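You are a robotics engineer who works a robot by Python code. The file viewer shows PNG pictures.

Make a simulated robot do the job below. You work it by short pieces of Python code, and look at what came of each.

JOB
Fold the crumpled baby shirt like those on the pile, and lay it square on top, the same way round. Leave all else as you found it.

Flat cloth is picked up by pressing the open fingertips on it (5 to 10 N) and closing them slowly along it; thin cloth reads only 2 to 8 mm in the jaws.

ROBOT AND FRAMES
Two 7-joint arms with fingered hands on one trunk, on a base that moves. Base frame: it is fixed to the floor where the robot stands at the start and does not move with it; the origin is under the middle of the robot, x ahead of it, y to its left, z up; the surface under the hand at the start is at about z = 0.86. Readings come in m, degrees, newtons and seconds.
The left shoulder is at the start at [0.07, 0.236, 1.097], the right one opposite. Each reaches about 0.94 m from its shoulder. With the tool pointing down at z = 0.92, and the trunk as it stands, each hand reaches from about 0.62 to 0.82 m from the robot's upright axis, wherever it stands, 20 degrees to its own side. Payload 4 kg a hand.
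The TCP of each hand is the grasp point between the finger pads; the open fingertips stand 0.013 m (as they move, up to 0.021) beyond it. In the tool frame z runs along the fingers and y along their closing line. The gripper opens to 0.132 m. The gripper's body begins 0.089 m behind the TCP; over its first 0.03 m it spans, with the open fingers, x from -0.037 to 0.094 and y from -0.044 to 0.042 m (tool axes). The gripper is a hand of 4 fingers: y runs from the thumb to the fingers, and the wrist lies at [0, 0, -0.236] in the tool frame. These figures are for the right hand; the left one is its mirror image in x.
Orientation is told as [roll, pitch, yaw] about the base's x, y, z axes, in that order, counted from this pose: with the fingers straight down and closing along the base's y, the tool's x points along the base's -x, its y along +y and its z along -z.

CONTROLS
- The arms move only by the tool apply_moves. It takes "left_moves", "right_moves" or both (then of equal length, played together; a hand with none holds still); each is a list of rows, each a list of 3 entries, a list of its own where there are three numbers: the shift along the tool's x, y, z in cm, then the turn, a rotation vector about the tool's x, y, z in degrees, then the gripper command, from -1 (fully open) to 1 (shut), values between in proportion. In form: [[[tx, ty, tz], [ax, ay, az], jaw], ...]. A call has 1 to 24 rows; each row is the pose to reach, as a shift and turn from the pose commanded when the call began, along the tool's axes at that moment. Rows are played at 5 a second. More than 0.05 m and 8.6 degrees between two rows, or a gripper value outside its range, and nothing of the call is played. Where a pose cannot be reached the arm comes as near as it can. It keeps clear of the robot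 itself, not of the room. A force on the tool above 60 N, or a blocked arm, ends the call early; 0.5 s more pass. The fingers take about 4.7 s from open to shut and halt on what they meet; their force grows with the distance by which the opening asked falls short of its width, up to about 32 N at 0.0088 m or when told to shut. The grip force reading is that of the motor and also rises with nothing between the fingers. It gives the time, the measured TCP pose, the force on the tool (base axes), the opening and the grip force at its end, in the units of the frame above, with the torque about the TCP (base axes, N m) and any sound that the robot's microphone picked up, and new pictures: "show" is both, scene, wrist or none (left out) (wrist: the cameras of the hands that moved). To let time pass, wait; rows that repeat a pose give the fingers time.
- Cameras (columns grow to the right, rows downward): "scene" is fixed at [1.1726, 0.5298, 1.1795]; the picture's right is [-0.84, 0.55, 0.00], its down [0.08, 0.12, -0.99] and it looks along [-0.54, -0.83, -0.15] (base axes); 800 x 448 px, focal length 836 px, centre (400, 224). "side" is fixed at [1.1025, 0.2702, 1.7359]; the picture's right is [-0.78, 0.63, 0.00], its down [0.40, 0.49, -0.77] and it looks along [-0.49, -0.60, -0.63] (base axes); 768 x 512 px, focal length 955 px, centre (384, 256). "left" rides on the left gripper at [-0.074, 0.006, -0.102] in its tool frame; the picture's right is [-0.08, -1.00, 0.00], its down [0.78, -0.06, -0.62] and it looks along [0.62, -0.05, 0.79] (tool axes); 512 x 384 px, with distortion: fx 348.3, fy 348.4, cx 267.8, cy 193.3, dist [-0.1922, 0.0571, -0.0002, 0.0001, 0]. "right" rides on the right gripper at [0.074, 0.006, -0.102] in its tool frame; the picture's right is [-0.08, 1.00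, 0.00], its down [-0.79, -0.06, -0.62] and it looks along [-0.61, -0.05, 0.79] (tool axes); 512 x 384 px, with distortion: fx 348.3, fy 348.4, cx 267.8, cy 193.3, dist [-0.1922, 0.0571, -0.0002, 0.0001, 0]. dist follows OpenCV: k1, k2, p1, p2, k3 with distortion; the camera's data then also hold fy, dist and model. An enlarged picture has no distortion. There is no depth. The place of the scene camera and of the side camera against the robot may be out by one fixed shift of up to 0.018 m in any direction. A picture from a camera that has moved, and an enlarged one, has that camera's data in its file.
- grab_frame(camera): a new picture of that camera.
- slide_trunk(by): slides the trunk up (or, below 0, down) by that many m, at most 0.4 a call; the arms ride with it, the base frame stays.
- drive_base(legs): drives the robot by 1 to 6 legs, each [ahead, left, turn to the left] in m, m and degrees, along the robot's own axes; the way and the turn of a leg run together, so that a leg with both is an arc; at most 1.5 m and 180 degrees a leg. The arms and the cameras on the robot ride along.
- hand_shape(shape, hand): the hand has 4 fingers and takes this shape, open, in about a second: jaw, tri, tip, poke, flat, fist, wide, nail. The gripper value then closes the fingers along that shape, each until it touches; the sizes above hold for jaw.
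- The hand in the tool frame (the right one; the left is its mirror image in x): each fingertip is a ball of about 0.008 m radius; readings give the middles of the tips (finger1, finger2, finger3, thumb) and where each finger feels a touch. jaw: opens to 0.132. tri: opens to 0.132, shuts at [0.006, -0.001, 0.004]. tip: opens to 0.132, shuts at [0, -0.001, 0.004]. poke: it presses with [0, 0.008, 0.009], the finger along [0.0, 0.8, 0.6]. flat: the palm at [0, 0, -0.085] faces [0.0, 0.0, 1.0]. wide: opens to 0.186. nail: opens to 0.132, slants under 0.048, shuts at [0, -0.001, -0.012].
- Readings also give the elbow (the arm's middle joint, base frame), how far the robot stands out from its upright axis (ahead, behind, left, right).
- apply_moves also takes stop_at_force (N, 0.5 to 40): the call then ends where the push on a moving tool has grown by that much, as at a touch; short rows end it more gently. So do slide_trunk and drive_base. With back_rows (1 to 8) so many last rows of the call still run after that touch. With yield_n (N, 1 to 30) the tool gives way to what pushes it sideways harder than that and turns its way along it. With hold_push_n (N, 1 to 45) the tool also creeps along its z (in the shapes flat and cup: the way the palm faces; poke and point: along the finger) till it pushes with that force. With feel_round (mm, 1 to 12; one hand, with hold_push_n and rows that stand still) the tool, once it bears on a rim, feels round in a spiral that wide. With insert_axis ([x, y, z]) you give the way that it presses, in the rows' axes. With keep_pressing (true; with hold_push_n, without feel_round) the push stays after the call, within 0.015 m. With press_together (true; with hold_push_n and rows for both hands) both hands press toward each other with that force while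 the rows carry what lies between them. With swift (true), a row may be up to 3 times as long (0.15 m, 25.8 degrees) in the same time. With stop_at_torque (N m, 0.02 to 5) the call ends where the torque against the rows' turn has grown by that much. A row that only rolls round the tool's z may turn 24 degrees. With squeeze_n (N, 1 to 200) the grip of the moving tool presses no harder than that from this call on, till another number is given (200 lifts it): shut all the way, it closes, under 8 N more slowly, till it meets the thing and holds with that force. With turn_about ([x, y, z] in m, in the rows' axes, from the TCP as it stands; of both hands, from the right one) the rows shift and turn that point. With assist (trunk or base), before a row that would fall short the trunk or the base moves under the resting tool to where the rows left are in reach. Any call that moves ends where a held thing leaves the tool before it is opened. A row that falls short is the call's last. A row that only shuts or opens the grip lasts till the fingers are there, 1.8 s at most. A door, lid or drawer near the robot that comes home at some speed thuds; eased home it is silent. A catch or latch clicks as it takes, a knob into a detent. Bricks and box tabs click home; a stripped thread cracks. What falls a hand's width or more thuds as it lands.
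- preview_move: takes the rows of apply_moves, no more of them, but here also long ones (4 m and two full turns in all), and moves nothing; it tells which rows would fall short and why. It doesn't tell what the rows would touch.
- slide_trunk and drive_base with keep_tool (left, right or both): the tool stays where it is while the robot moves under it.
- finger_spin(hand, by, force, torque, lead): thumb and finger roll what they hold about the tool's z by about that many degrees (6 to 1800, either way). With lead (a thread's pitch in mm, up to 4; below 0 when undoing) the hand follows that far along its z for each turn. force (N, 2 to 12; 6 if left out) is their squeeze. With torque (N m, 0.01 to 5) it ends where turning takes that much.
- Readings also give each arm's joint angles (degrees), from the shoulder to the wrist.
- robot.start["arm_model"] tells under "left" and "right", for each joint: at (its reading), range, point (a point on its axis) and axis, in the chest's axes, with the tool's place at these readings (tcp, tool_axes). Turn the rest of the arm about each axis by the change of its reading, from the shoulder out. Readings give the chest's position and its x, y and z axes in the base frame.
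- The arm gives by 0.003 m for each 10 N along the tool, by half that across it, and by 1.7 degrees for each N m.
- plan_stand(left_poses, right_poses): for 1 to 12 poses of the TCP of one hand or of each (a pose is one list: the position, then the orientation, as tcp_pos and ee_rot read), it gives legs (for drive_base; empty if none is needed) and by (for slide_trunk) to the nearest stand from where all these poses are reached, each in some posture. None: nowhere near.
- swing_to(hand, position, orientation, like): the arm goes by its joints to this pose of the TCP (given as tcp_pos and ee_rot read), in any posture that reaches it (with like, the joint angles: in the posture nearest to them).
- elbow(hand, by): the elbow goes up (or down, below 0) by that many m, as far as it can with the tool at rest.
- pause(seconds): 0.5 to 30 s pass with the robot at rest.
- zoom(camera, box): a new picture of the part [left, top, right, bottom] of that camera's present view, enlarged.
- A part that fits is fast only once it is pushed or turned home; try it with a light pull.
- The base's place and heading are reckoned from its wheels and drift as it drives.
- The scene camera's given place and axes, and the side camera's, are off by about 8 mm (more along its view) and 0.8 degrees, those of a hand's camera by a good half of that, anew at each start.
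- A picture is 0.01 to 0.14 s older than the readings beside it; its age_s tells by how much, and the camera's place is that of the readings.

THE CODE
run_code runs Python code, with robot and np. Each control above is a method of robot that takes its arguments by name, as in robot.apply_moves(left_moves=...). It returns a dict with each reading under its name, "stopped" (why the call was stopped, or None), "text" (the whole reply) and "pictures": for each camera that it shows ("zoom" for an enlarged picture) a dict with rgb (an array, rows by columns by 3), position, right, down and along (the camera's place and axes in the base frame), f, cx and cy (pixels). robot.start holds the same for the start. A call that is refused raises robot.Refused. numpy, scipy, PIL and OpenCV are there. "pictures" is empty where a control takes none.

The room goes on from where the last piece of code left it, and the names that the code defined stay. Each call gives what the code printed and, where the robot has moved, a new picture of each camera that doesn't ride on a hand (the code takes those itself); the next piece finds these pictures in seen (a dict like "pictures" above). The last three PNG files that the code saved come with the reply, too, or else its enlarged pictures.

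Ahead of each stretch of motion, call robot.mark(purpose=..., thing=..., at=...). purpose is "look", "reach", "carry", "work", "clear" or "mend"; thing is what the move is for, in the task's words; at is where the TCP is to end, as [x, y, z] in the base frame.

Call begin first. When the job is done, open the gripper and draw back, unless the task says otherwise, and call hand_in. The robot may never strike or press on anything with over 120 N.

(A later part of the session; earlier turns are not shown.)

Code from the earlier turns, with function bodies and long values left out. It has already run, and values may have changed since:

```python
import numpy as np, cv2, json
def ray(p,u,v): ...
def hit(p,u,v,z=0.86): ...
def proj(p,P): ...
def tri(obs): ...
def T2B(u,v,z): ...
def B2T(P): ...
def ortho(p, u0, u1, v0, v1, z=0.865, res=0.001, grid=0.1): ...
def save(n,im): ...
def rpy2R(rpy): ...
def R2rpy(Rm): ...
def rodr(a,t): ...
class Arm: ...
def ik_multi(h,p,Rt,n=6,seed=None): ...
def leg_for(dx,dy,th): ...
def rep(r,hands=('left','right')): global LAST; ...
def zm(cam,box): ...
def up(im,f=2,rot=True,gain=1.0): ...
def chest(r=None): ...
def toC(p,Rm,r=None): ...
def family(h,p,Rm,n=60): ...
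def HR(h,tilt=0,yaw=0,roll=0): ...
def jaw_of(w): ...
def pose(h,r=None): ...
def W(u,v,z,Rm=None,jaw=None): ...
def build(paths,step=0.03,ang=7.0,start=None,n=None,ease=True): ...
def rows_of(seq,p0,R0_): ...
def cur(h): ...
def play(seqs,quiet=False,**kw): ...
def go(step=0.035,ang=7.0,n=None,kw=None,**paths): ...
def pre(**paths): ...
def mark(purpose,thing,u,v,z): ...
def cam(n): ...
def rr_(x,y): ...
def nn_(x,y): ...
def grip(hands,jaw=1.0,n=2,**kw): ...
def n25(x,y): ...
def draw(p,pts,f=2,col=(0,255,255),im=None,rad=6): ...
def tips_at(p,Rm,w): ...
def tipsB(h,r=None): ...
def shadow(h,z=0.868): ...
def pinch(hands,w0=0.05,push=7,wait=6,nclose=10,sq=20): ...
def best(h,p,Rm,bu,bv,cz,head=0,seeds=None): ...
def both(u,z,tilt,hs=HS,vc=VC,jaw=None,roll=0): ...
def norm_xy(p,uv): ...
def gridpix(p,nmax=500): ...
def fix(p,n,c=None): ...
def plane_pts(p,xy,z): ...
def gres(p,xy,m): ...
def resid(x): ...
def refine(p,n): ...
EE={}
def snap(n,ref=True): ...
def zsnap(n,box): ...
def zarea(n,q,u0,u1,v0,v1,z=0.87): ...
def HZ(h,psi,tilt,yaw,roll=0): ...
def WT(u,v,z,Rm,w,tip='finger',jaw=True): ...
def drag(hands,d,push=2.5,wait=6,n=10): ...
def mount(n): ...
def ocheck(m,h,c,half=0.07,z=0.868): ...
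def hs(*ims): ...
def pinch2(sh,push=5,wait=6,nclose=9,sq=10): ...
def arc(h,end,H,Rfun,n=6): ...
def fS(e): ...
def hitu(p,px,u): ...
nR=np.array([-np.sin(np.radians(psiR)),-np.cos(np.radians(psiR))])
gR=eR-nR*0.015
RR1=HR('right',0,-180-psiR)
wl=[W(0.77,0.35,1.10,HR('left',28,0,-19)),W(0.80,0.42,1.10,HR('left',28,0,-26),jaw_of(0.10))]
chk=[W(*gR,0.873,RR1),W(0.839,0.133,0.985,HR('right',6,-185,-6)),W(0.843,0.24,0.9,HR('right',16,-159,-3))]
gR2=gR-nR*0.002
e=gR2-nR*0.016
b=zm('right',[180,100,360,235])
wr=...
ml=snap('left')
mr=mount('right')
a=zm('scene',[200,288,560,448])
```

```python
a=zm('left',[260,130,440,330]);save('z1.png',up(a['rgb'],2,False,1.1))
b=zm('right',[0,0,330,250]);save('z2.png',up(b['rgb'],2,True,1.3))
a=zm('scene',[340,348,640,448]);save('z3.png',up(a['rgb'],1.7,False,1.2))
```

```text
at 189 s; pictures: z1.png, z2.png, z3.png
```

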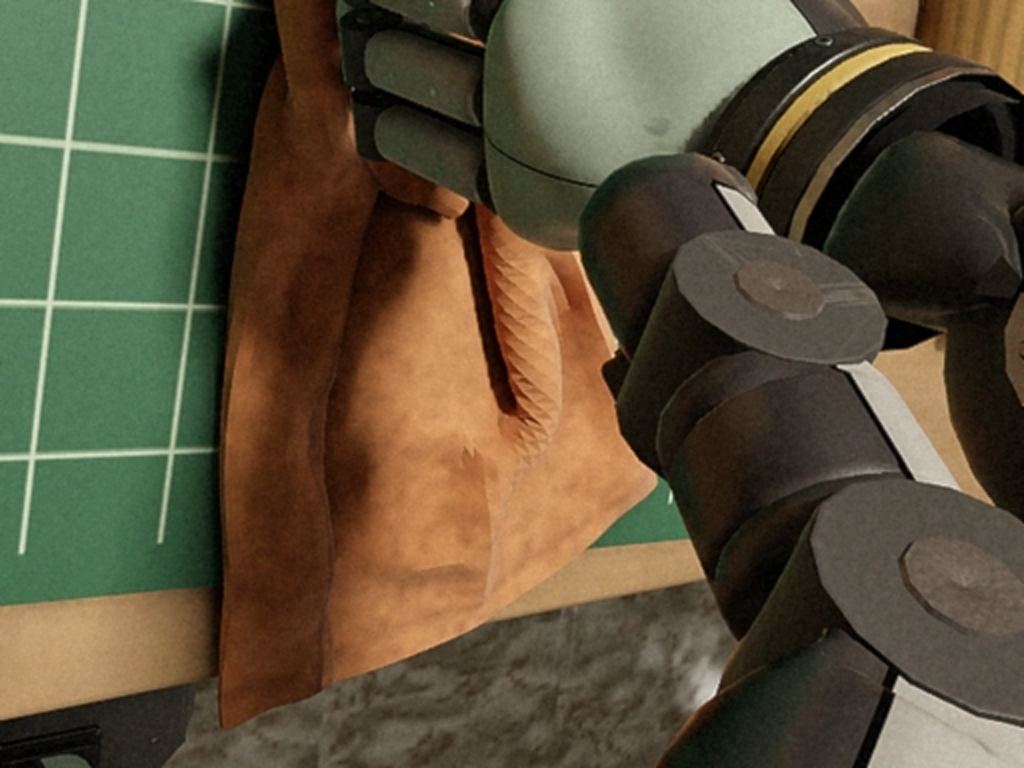

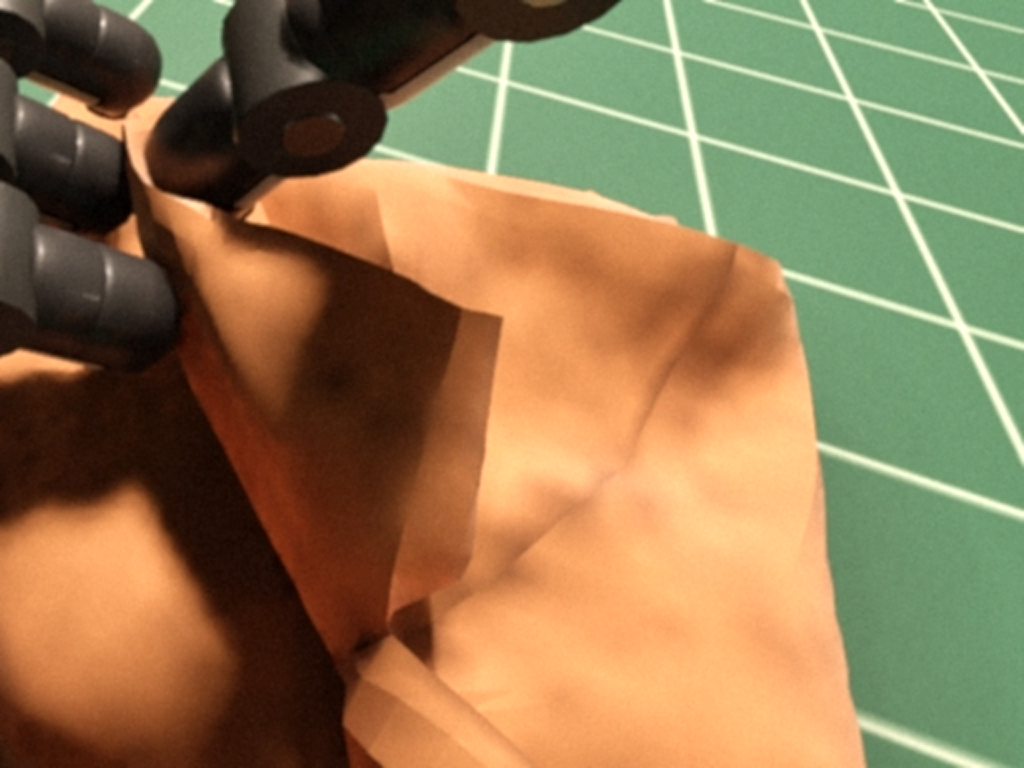

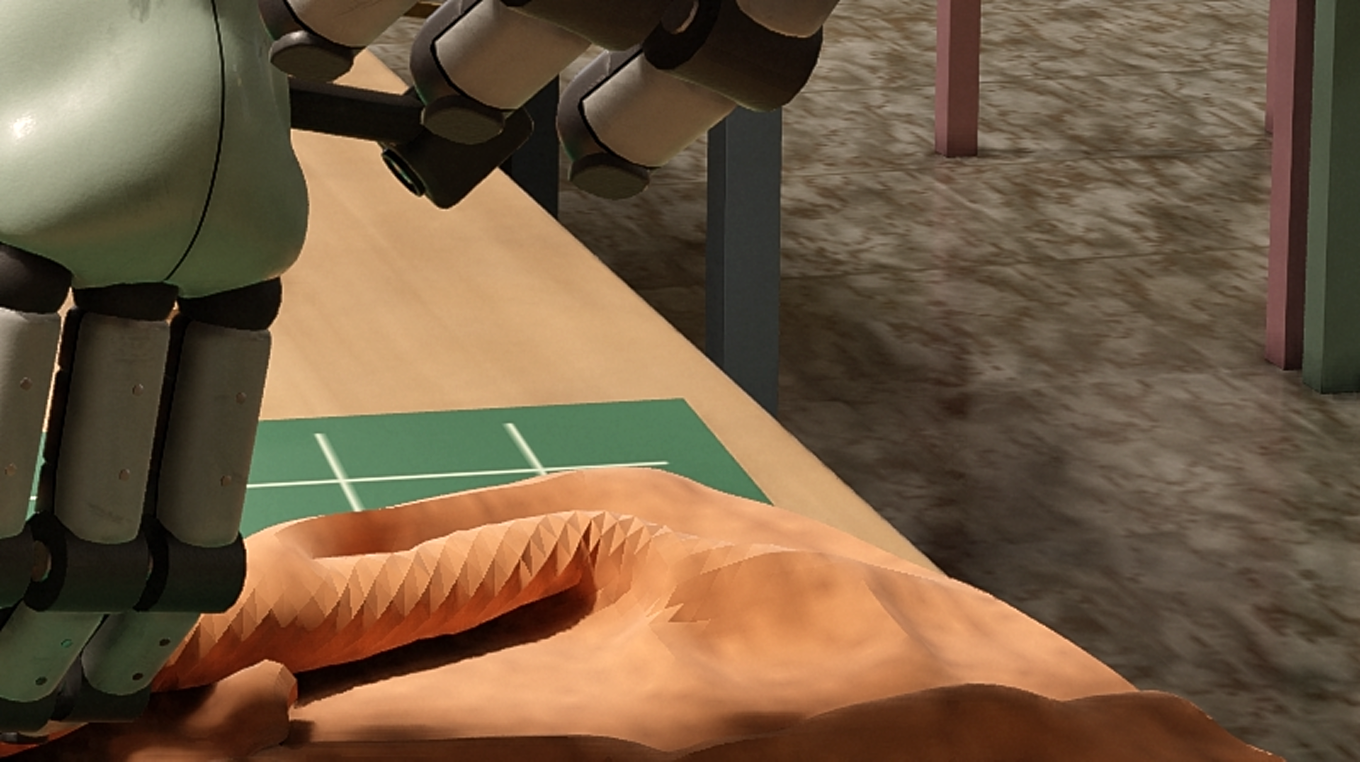

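```python
Rq=HR('right',16,-159,3)
yv=B2T(Rq[:,1]);print(yv)
p=np.array([0.844,0.238,0.905])+yv*0.016
pre(right=[W(*p,Rq),W(0.825,0.28,0.907,HR('right',16,-159,14))])
mark('work','baby shirt right sleeve',*p)
r=go(right=[W(*p,Rq,jaw_of(0.04))],n=7)
ml=snap('left');mr=mount('right')
save('left.png',hs(up(ml['rgb'],1.5,False),up(mr['rgb'],1.5,True,1.2)))
a=zm('scene',[200,288,560,448]);save('z3.png',up(a['rgb'],1.5,False,1.2))
print(B2T(tipsB('right')))
```

```text
[-0.3445  0.9375 -0.0498]
preview: every row is in reach
right fingertips at the last pose, as now bent (base frame): [[0.85, -0.012, 0.898], [0.872, -0.009, 0.904], [0.893, -0.014, 0.913], [0.871, -0.026, 0.906]]
t 190.4 stopped None base [0.2674, 0.0607, -20.6] chest z 1.3267
  right uvz [0.8385 0.2526 0.9038] rpyT [ -2.8 -16.   21. ] F [0.0, 0.1, 0.1] open 0.0357 gf 0.1 q [  92.  -11. -119.   65.  -58.   -2.   58.]
  >> ["right joints allow a turn about the tool's z of: [190.0, -250.0]"]
[[0.8099 0.2692 0.891 ]
 [0.8306 0.2783 0.8977]
 [0.8506 0.2863 0.9036]
 [0.8491 0.2273 0.9013]]
at 191 s; pictures: scene, side, left.png, z3.png
```

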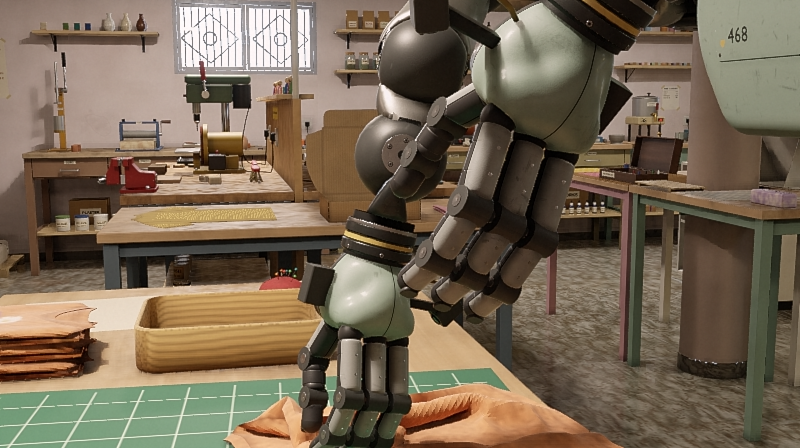

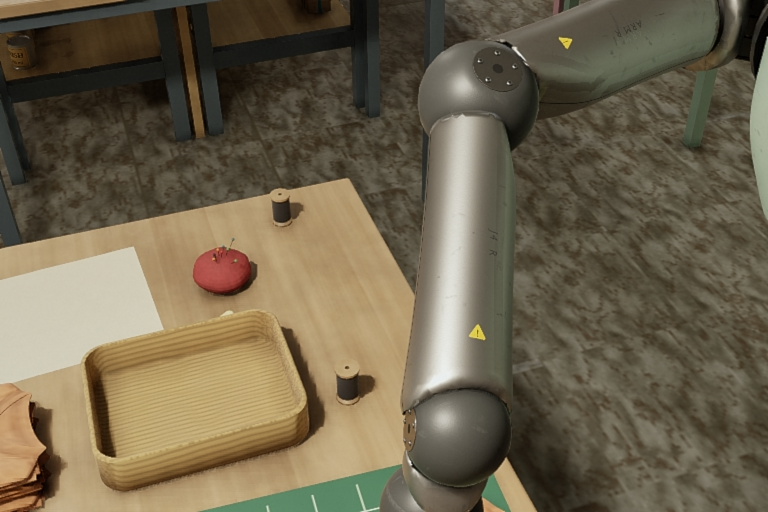

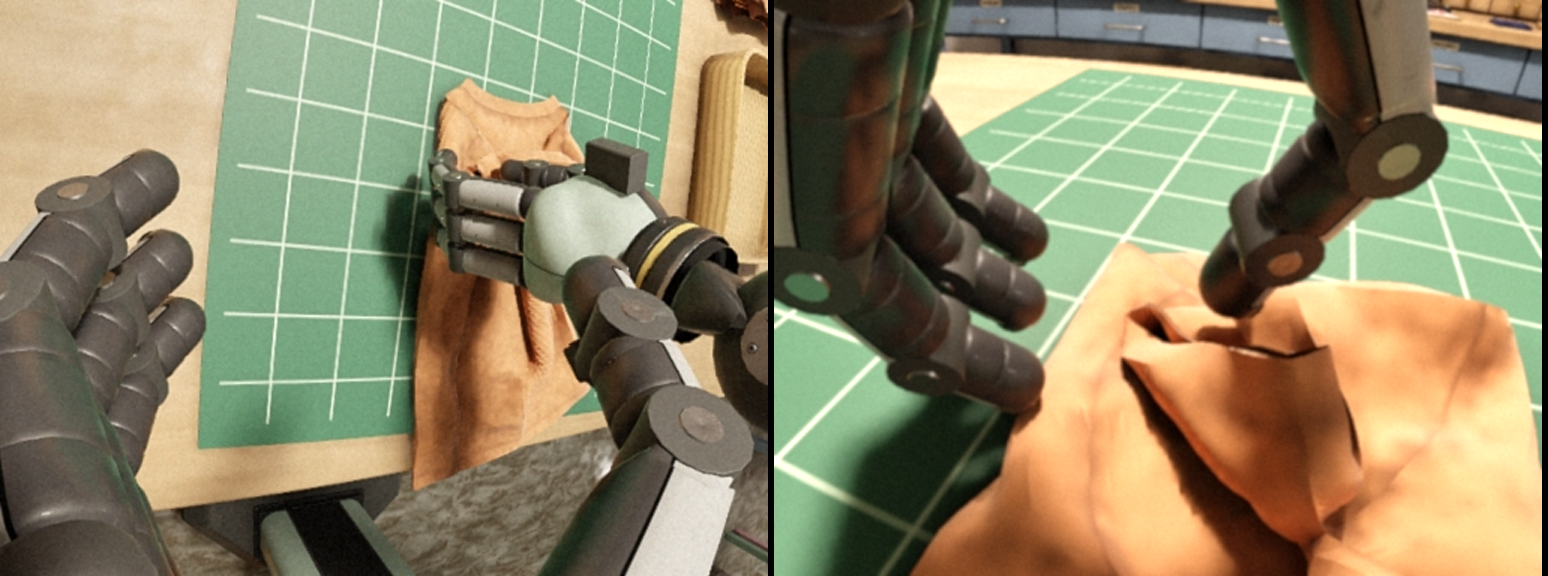

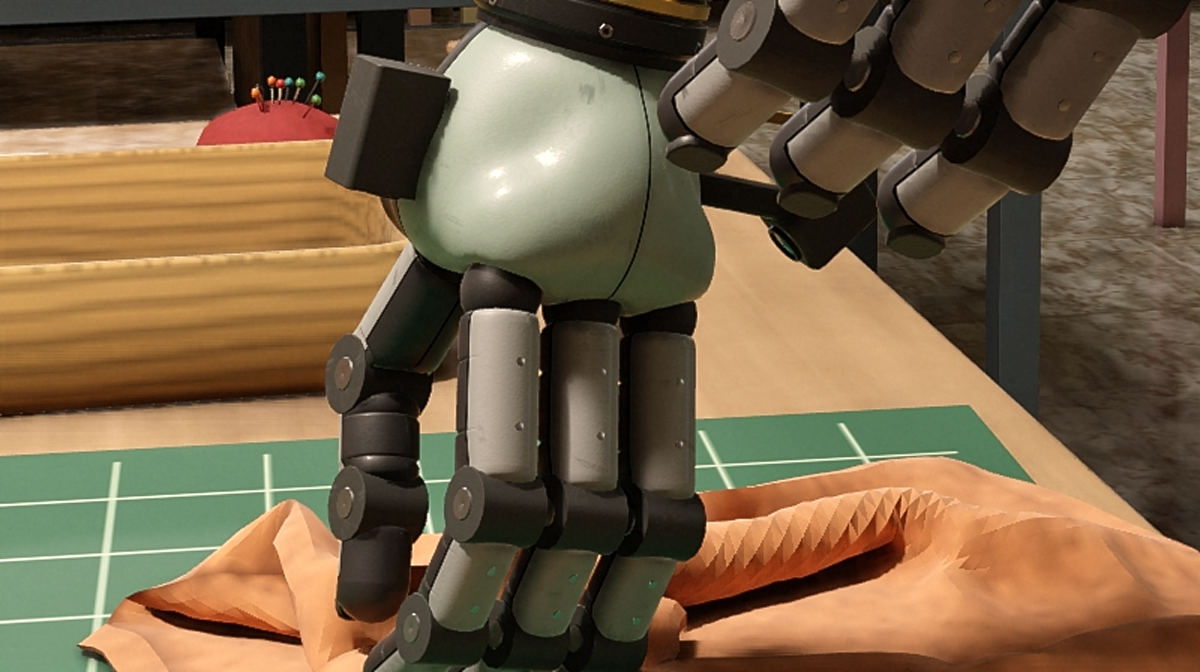

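```python
wr=[W(0.835,0.248,0.95,HR('right',15,-155,6)),W(0.81,0.17,1.02,HR('right',13,-105,12),jaw_of(0.06)),W(0.79,0.09,1.04,HR('right',12,-50,17),jaw_of(0.08)),W(0.78,0.05,1.02,HR('right',12,0,20),jaw_of(0.09))]
pre(right=wr)
mark('reach','baby shirt right side',0.78,0.05,1.02)
r=go(right=wr,step=0.03,ang=8)
ml=snap('left');mr=snap('right');print(EE)
zl=zarea('left',ml,0.57,0.94,0.03,0.30)
save('left.png',hs(up(zl['rgb'],2,False),up(mr['rgb'],1.5,False,1.1)))
save('o1.png',hs(ortho(zl,0.55,0.95,0.0,0.32,z=0.875,res=0.0005,grid=0.05),ortho(mr,0.55,0.95,0.0,0.32,z=0.875,res=0.0005,grid=0.05)))
a=zm('scene',[210,338,610,448]);save('z3.png',up(a['rgb'],1.8,False,1.2))
```

```text
preview: every row is in reach
right fingertips at the last pose, as now bent (base frame): [[0.763, -0.253, 1.011], [0.742, -0.243, 1.006], [0.722, -0.234, 1.002], [0.761, -0.192, 1.027]]
t 196.0 stopped None base [0.2674, 0.0607, -20.6] chest z 1.3259
  right uvz [0.78   0.0493 1.0201] rpyT [-20.5  11.2 175.9] F [0.0, 0.1, -0.2] open 0.0891 gf 0.0 q [ 115.   36. -127.  112.  -40.    4. -103.]
  >> ["right joints allow a turn about the tool's z of: [280.0, -70.0]"]
{'left': array([ 0.0001,  0.0014,  0.0013, -0.0013, -0.005 , -0.0017]), 'right': array([ 0.0008, -0.0005, -0.001 ,  0.0019,  0.0007, -0.0001]), 'side': array([-0.0005,  0.0002,  0.0175, -0.012 , -0.0041,  0.0032]), 'scene': array([0., 0., 0., 0., 0., 0.])}
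at 196 s; pictures: scene, side, left.png, o1.png, z3.png
```

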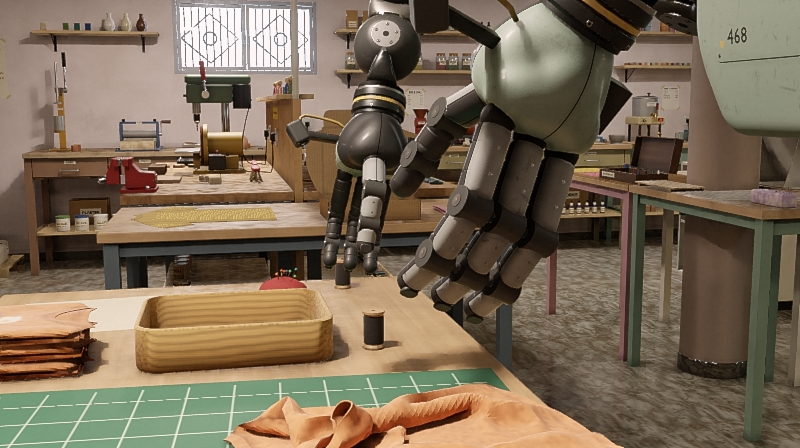

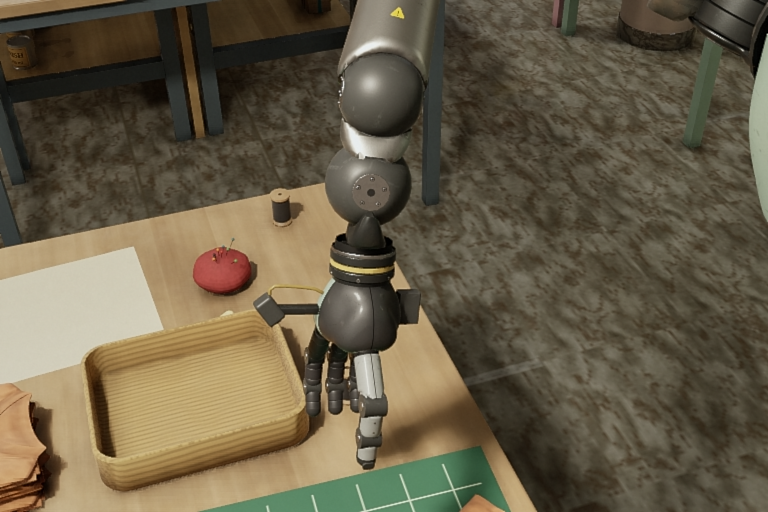

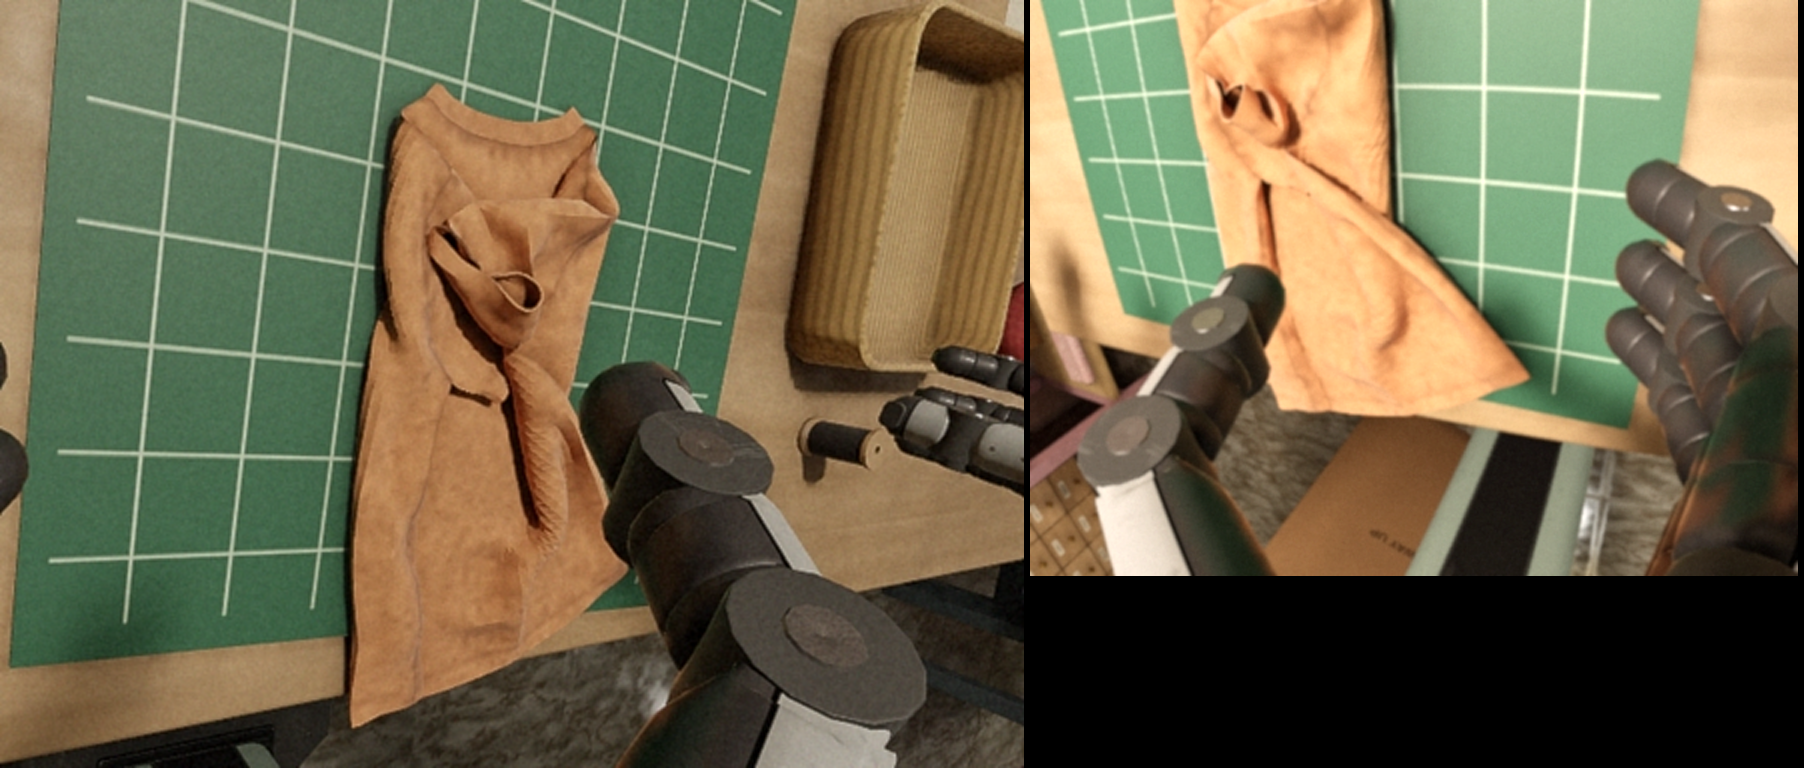

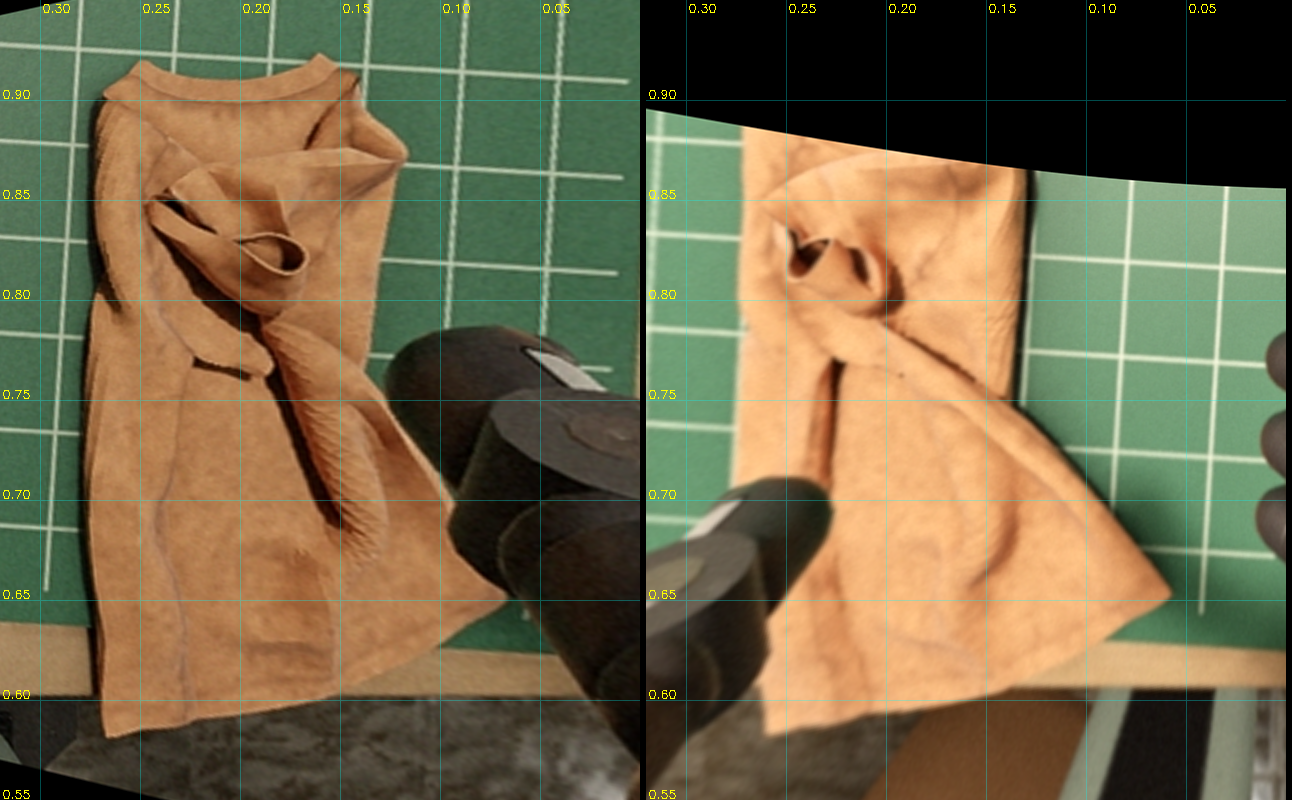

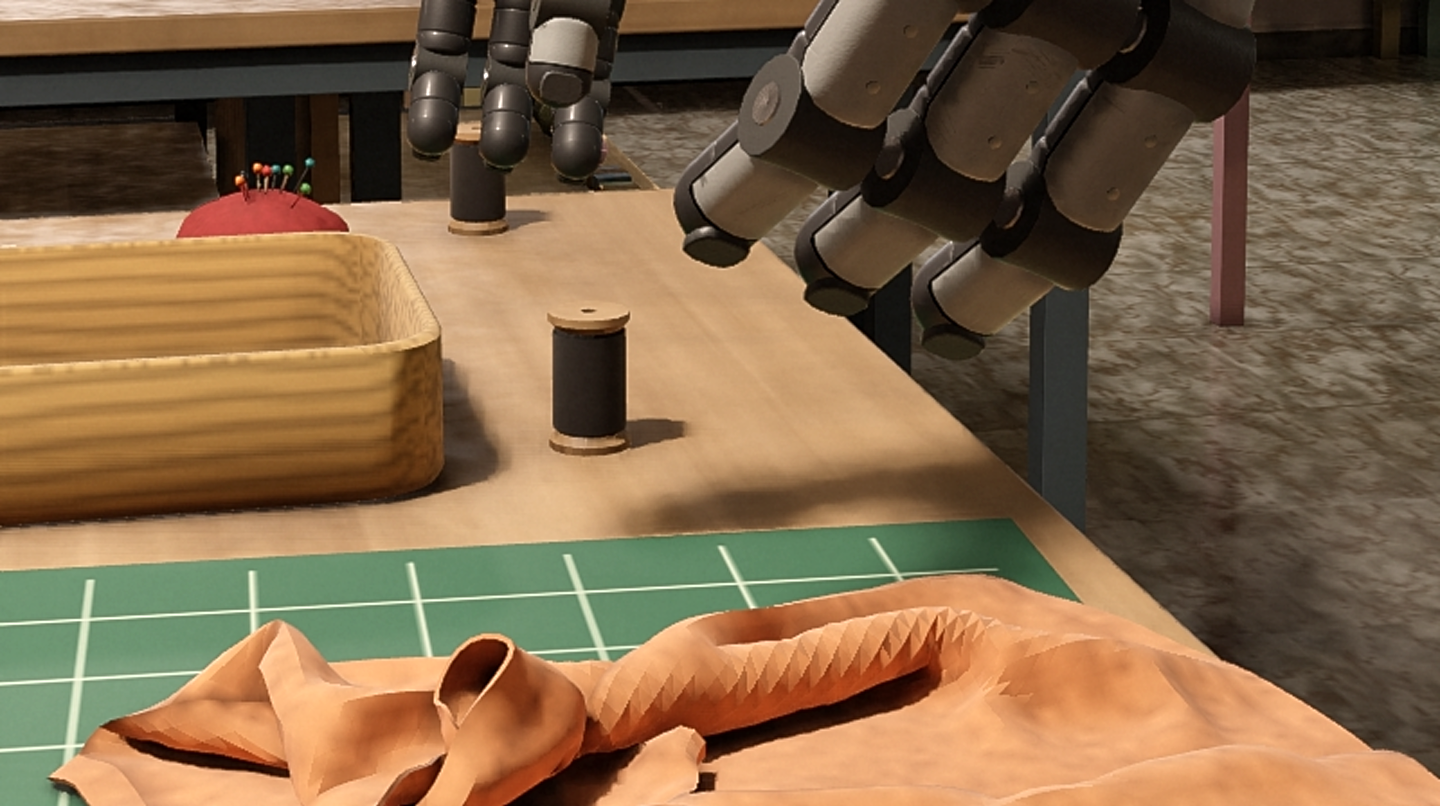

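```python
wd=0.08
RD=HZ('right',126,32,-90)
wr=[WT(0.73,0.055,0.93,HZ('right',112,27,-90),wd),WT(0.712,0.088,0.877,RD,wd)]
st=[WT(0.698,0.108,0.8745,RD,wd),WT(0.686,0.124,0.886,HZ('right',120,32,-90),wd),WT(0.674,0.145,0.902,HZ('right',110,32,-90),wd),WT(0.667,0.17,0.902,HZ('right',102,32,-90),wd),WT(0.665,0.195,0.891,HZ('right',96,32,-90),wd)]
pre(right=wr+st)
mark('mend','baby shirt right side',*B2T(wr[-1][0]))
r=go(right=wr,step=0.02,ang=6)
mr=mount('right');ml=snap('left');save('z1.png',hs(up(mr['rgb'],1.7,False),up(ml['rgb'],1.7,False)))
save('o1.png',ocheck(mr,'right',(0.70,0.12),0.08,0.876))
print(B2T(tipsB('right')))
b=zm('right',[230,150,450,315]);save('z2.png',up(b['rgb'],2,False,1.2))
```

```text
preview: every row is in reach
right fingertips at the last pose, as now bent (base frame): [[0.713, -0.052, 0.888], [0.691, -0.046, 0.888], [0.669, -0.041, 0.889], [0.713, 0.04, 0.946]]
t 198.6 stopped None base [0.2674, 0.0607, -20.6] chest z 1.3271
  right uvz [0.6889 0.119  0.9068] rpyT [ -31.9    0.  -144.1] F [-0.3, 0.2, -0.2] open 0.0795 gf 0.1 q [  96.   23. -128.   95.  -35.   29. -141.]
  >> ["right joints allow a turn about the tool's z of: [330.0, -40.0]"]
[[0.7296 0.1024 0.878 ]
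 [0.7112 0.0889 0.8763]
 [0.6925 0.0758 0.878 ]
 [0.6634 0.1539 0.929 ]]
at 199 s; pictures: scene, side, z1.png, o1.png, z2.png
```

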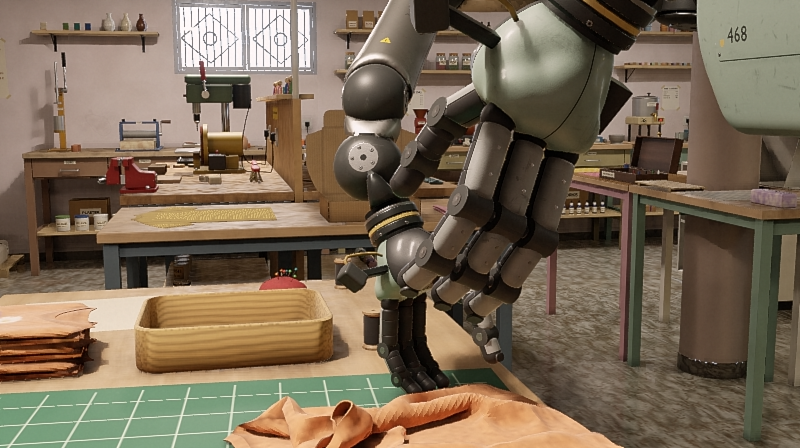

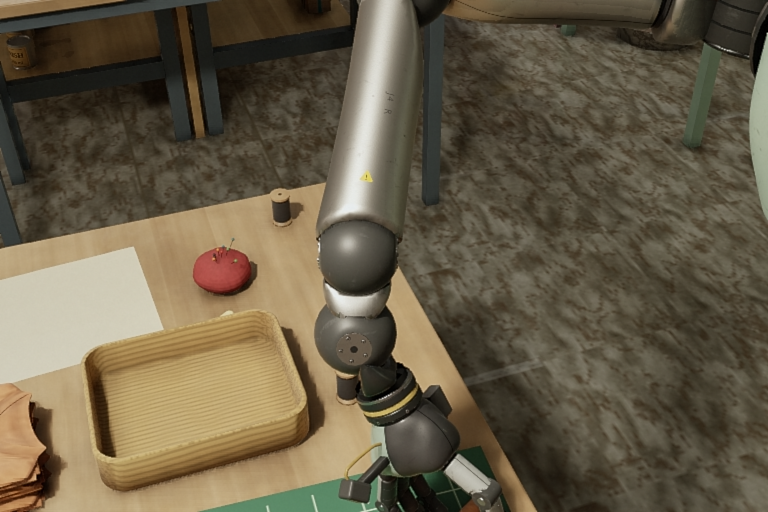

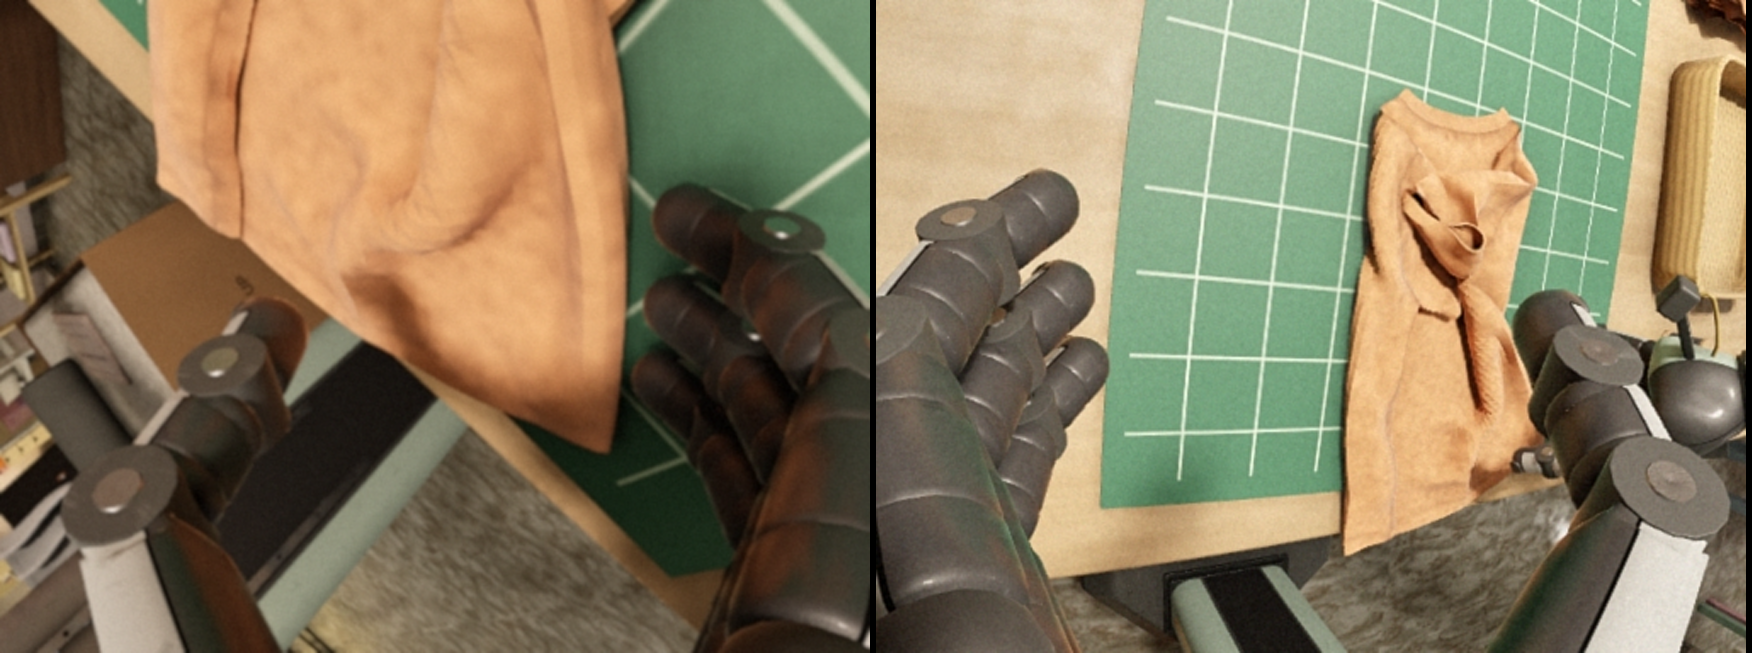

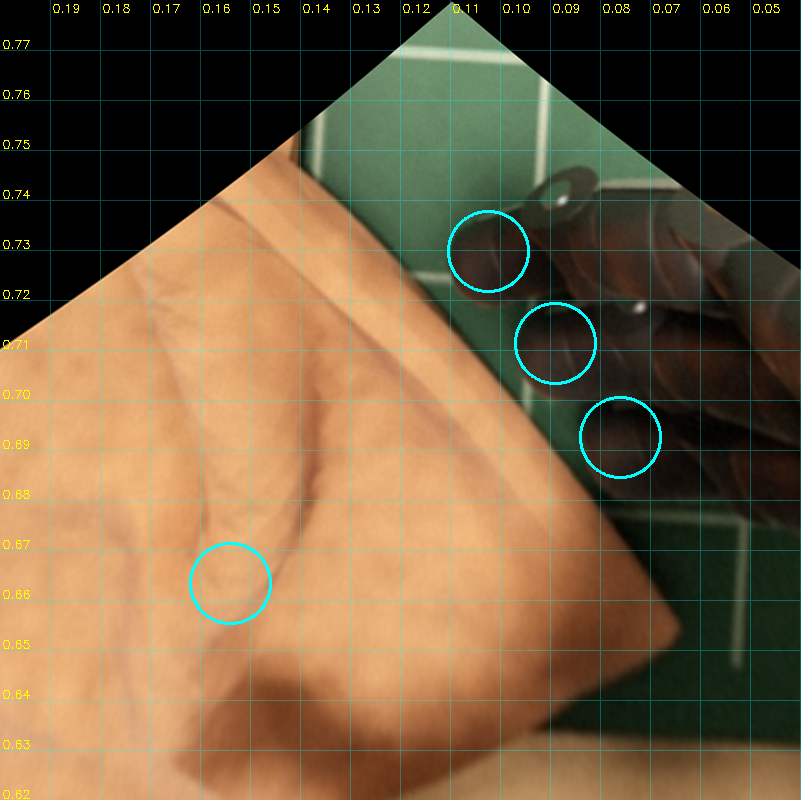

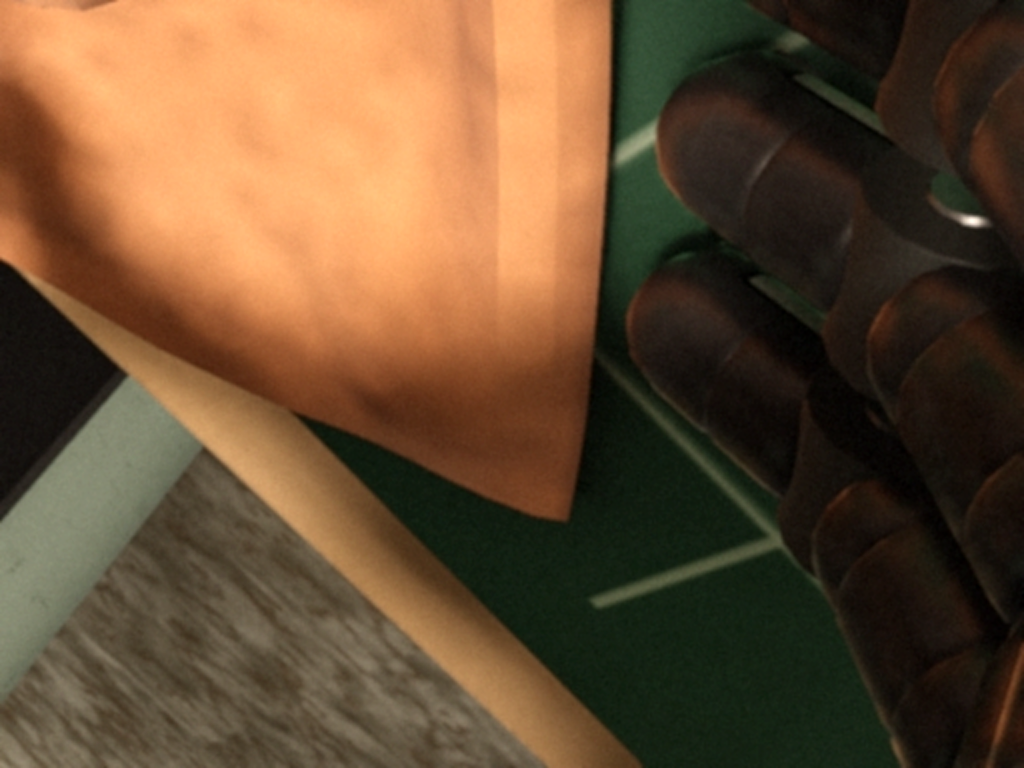

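```python
RD=HZ('right',128,32,-90)
st=[WT(0.709,0.093,0.874,RD,wd),WT(0.696,0.109,0.874,RD,wd),WT(0.688,0.120,0.880,HZ('right',124,32,-90),wd)]
mark('mend','baby shirt right side',*B2T(st[-1][0]))
r=go(right=st,step=0.005)
mr=mount('right');ml=snap('left');zl=zm('left',[250,120,450,330]);save('z1.png',hs(up(mr['rgb'],1.7,False),up(zl['rgb'],1.7,False)))
a=zm('scene',[310,338,610,448]);save('z3.png',up(a['rgb'],1.6,False,1.2))
print(B2T(tipsB('right')))
```

```text
t 200.9 stopped None base [0.2674, 0.0607, -20.6] chest z 1.3271
  right uvz [0.6673 0.1521 0.9104] rpyT [ -32.1   -0.2 -145.8] F [-0.1, -0.2, -0.2] open 0.0795 gf 0.2 q [  95.   22. -125.   98.  -35.   24. -135.]
  >> ["right joints allow a turn about the tool's z of: [330.0, -50.0]"]
[[0.7074 0.1344 0.8814]
 [0.6889 0.1207 0.8809]
 [0.6696 0.1089 0.8816]
 [0.643  0.1877 0.9327]]
at 201 s; pictures: scene, side, z1.png, z3.png
```

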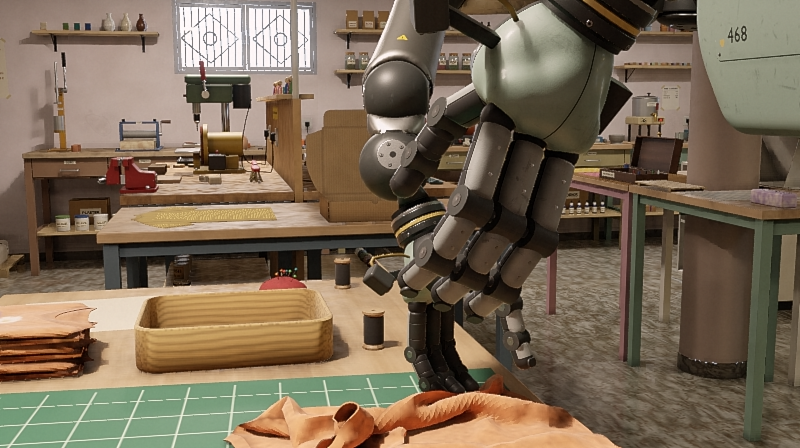

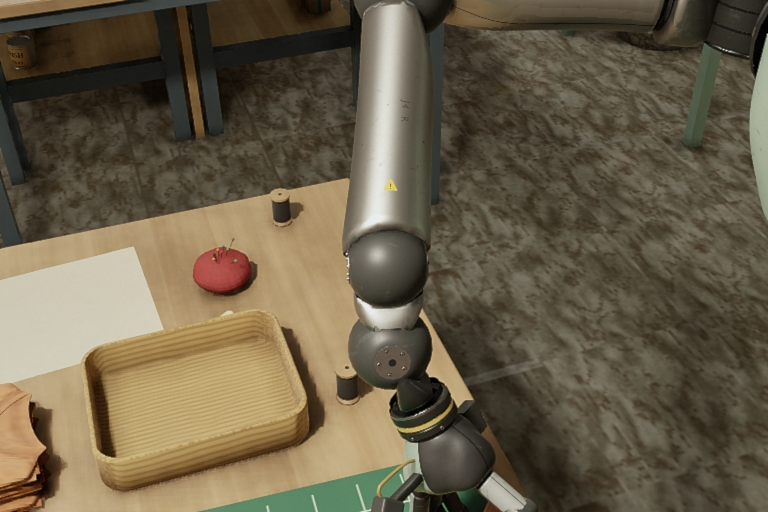

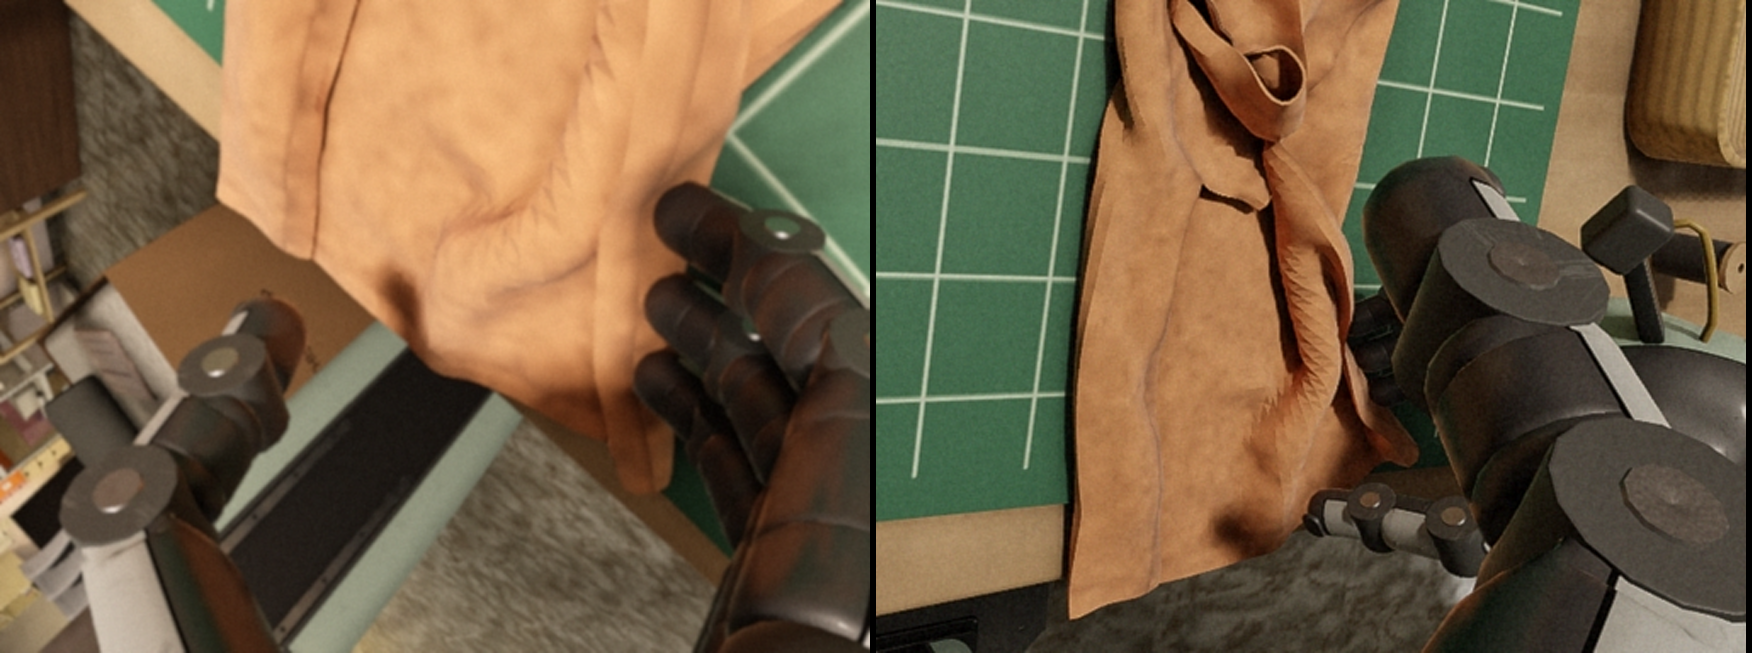

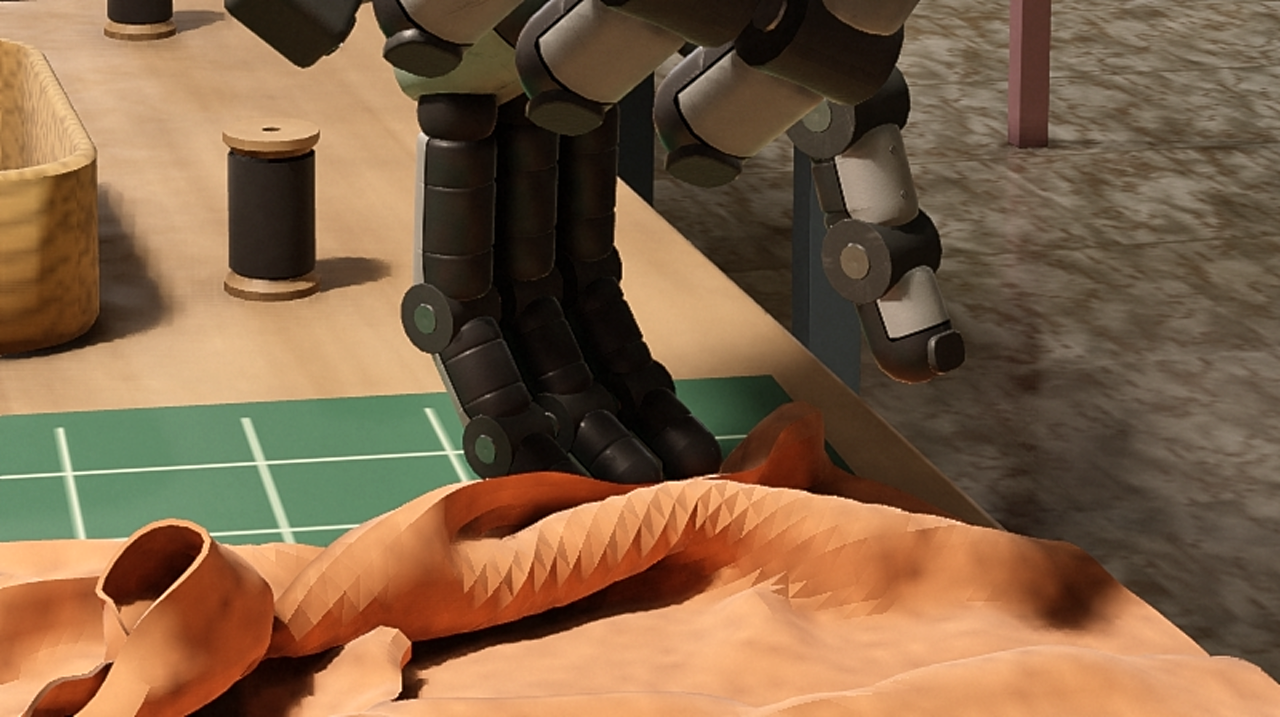

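```python
st=[WT(0.680,0.134,0.890,HZ('right',118,32,-90),wd),WT(0.673,0.150,0.898,HZ('right',110,32,-90),wd),WT(0.668,0.170,0.899,HZ('right',103,32,-90),wd)]
mark('mend','baby shirt right side',*B2T(st[-1][0]))
r=go(right=st,step=0.006)
mr=mount('right');ml=snap('left');zl=zm('left',[250,120,450,330]);save('z1.png',hs(up(mr['rgb'],1.7,False),up(zl['rgb'],1.7,False)))
a=zm('scene',[310,338,610,448]);save('z3.png',up(a['rgb'],1.6,False,1.2))
print(B2T(tipsB('right')))
```

```text
t 203.7 stopped None base [0.2674, 0.0607, -20.6] chest z 1.3271
  right uvz [0.6597 0.207  0.9274] rpyT [ -32.    -0.1 -167.3] F [0.0, 0.0, -0.1] open 0.0795 gf 0.1 q [  92.   23. -117.  107.  -34.    6. -111.]
  >> ["right joints allow a turn about the tool's z of: [300.0, -70.0]"]
[[0.6906 0.1757 0.8985]
 [0.6683 0.1698 0.898 ]
 [0.646  0.1659 0.8986]
 [0.65   0.2491 0.9497]]
at 204 s; pictures: scene, side, z1.png, z3.png
```

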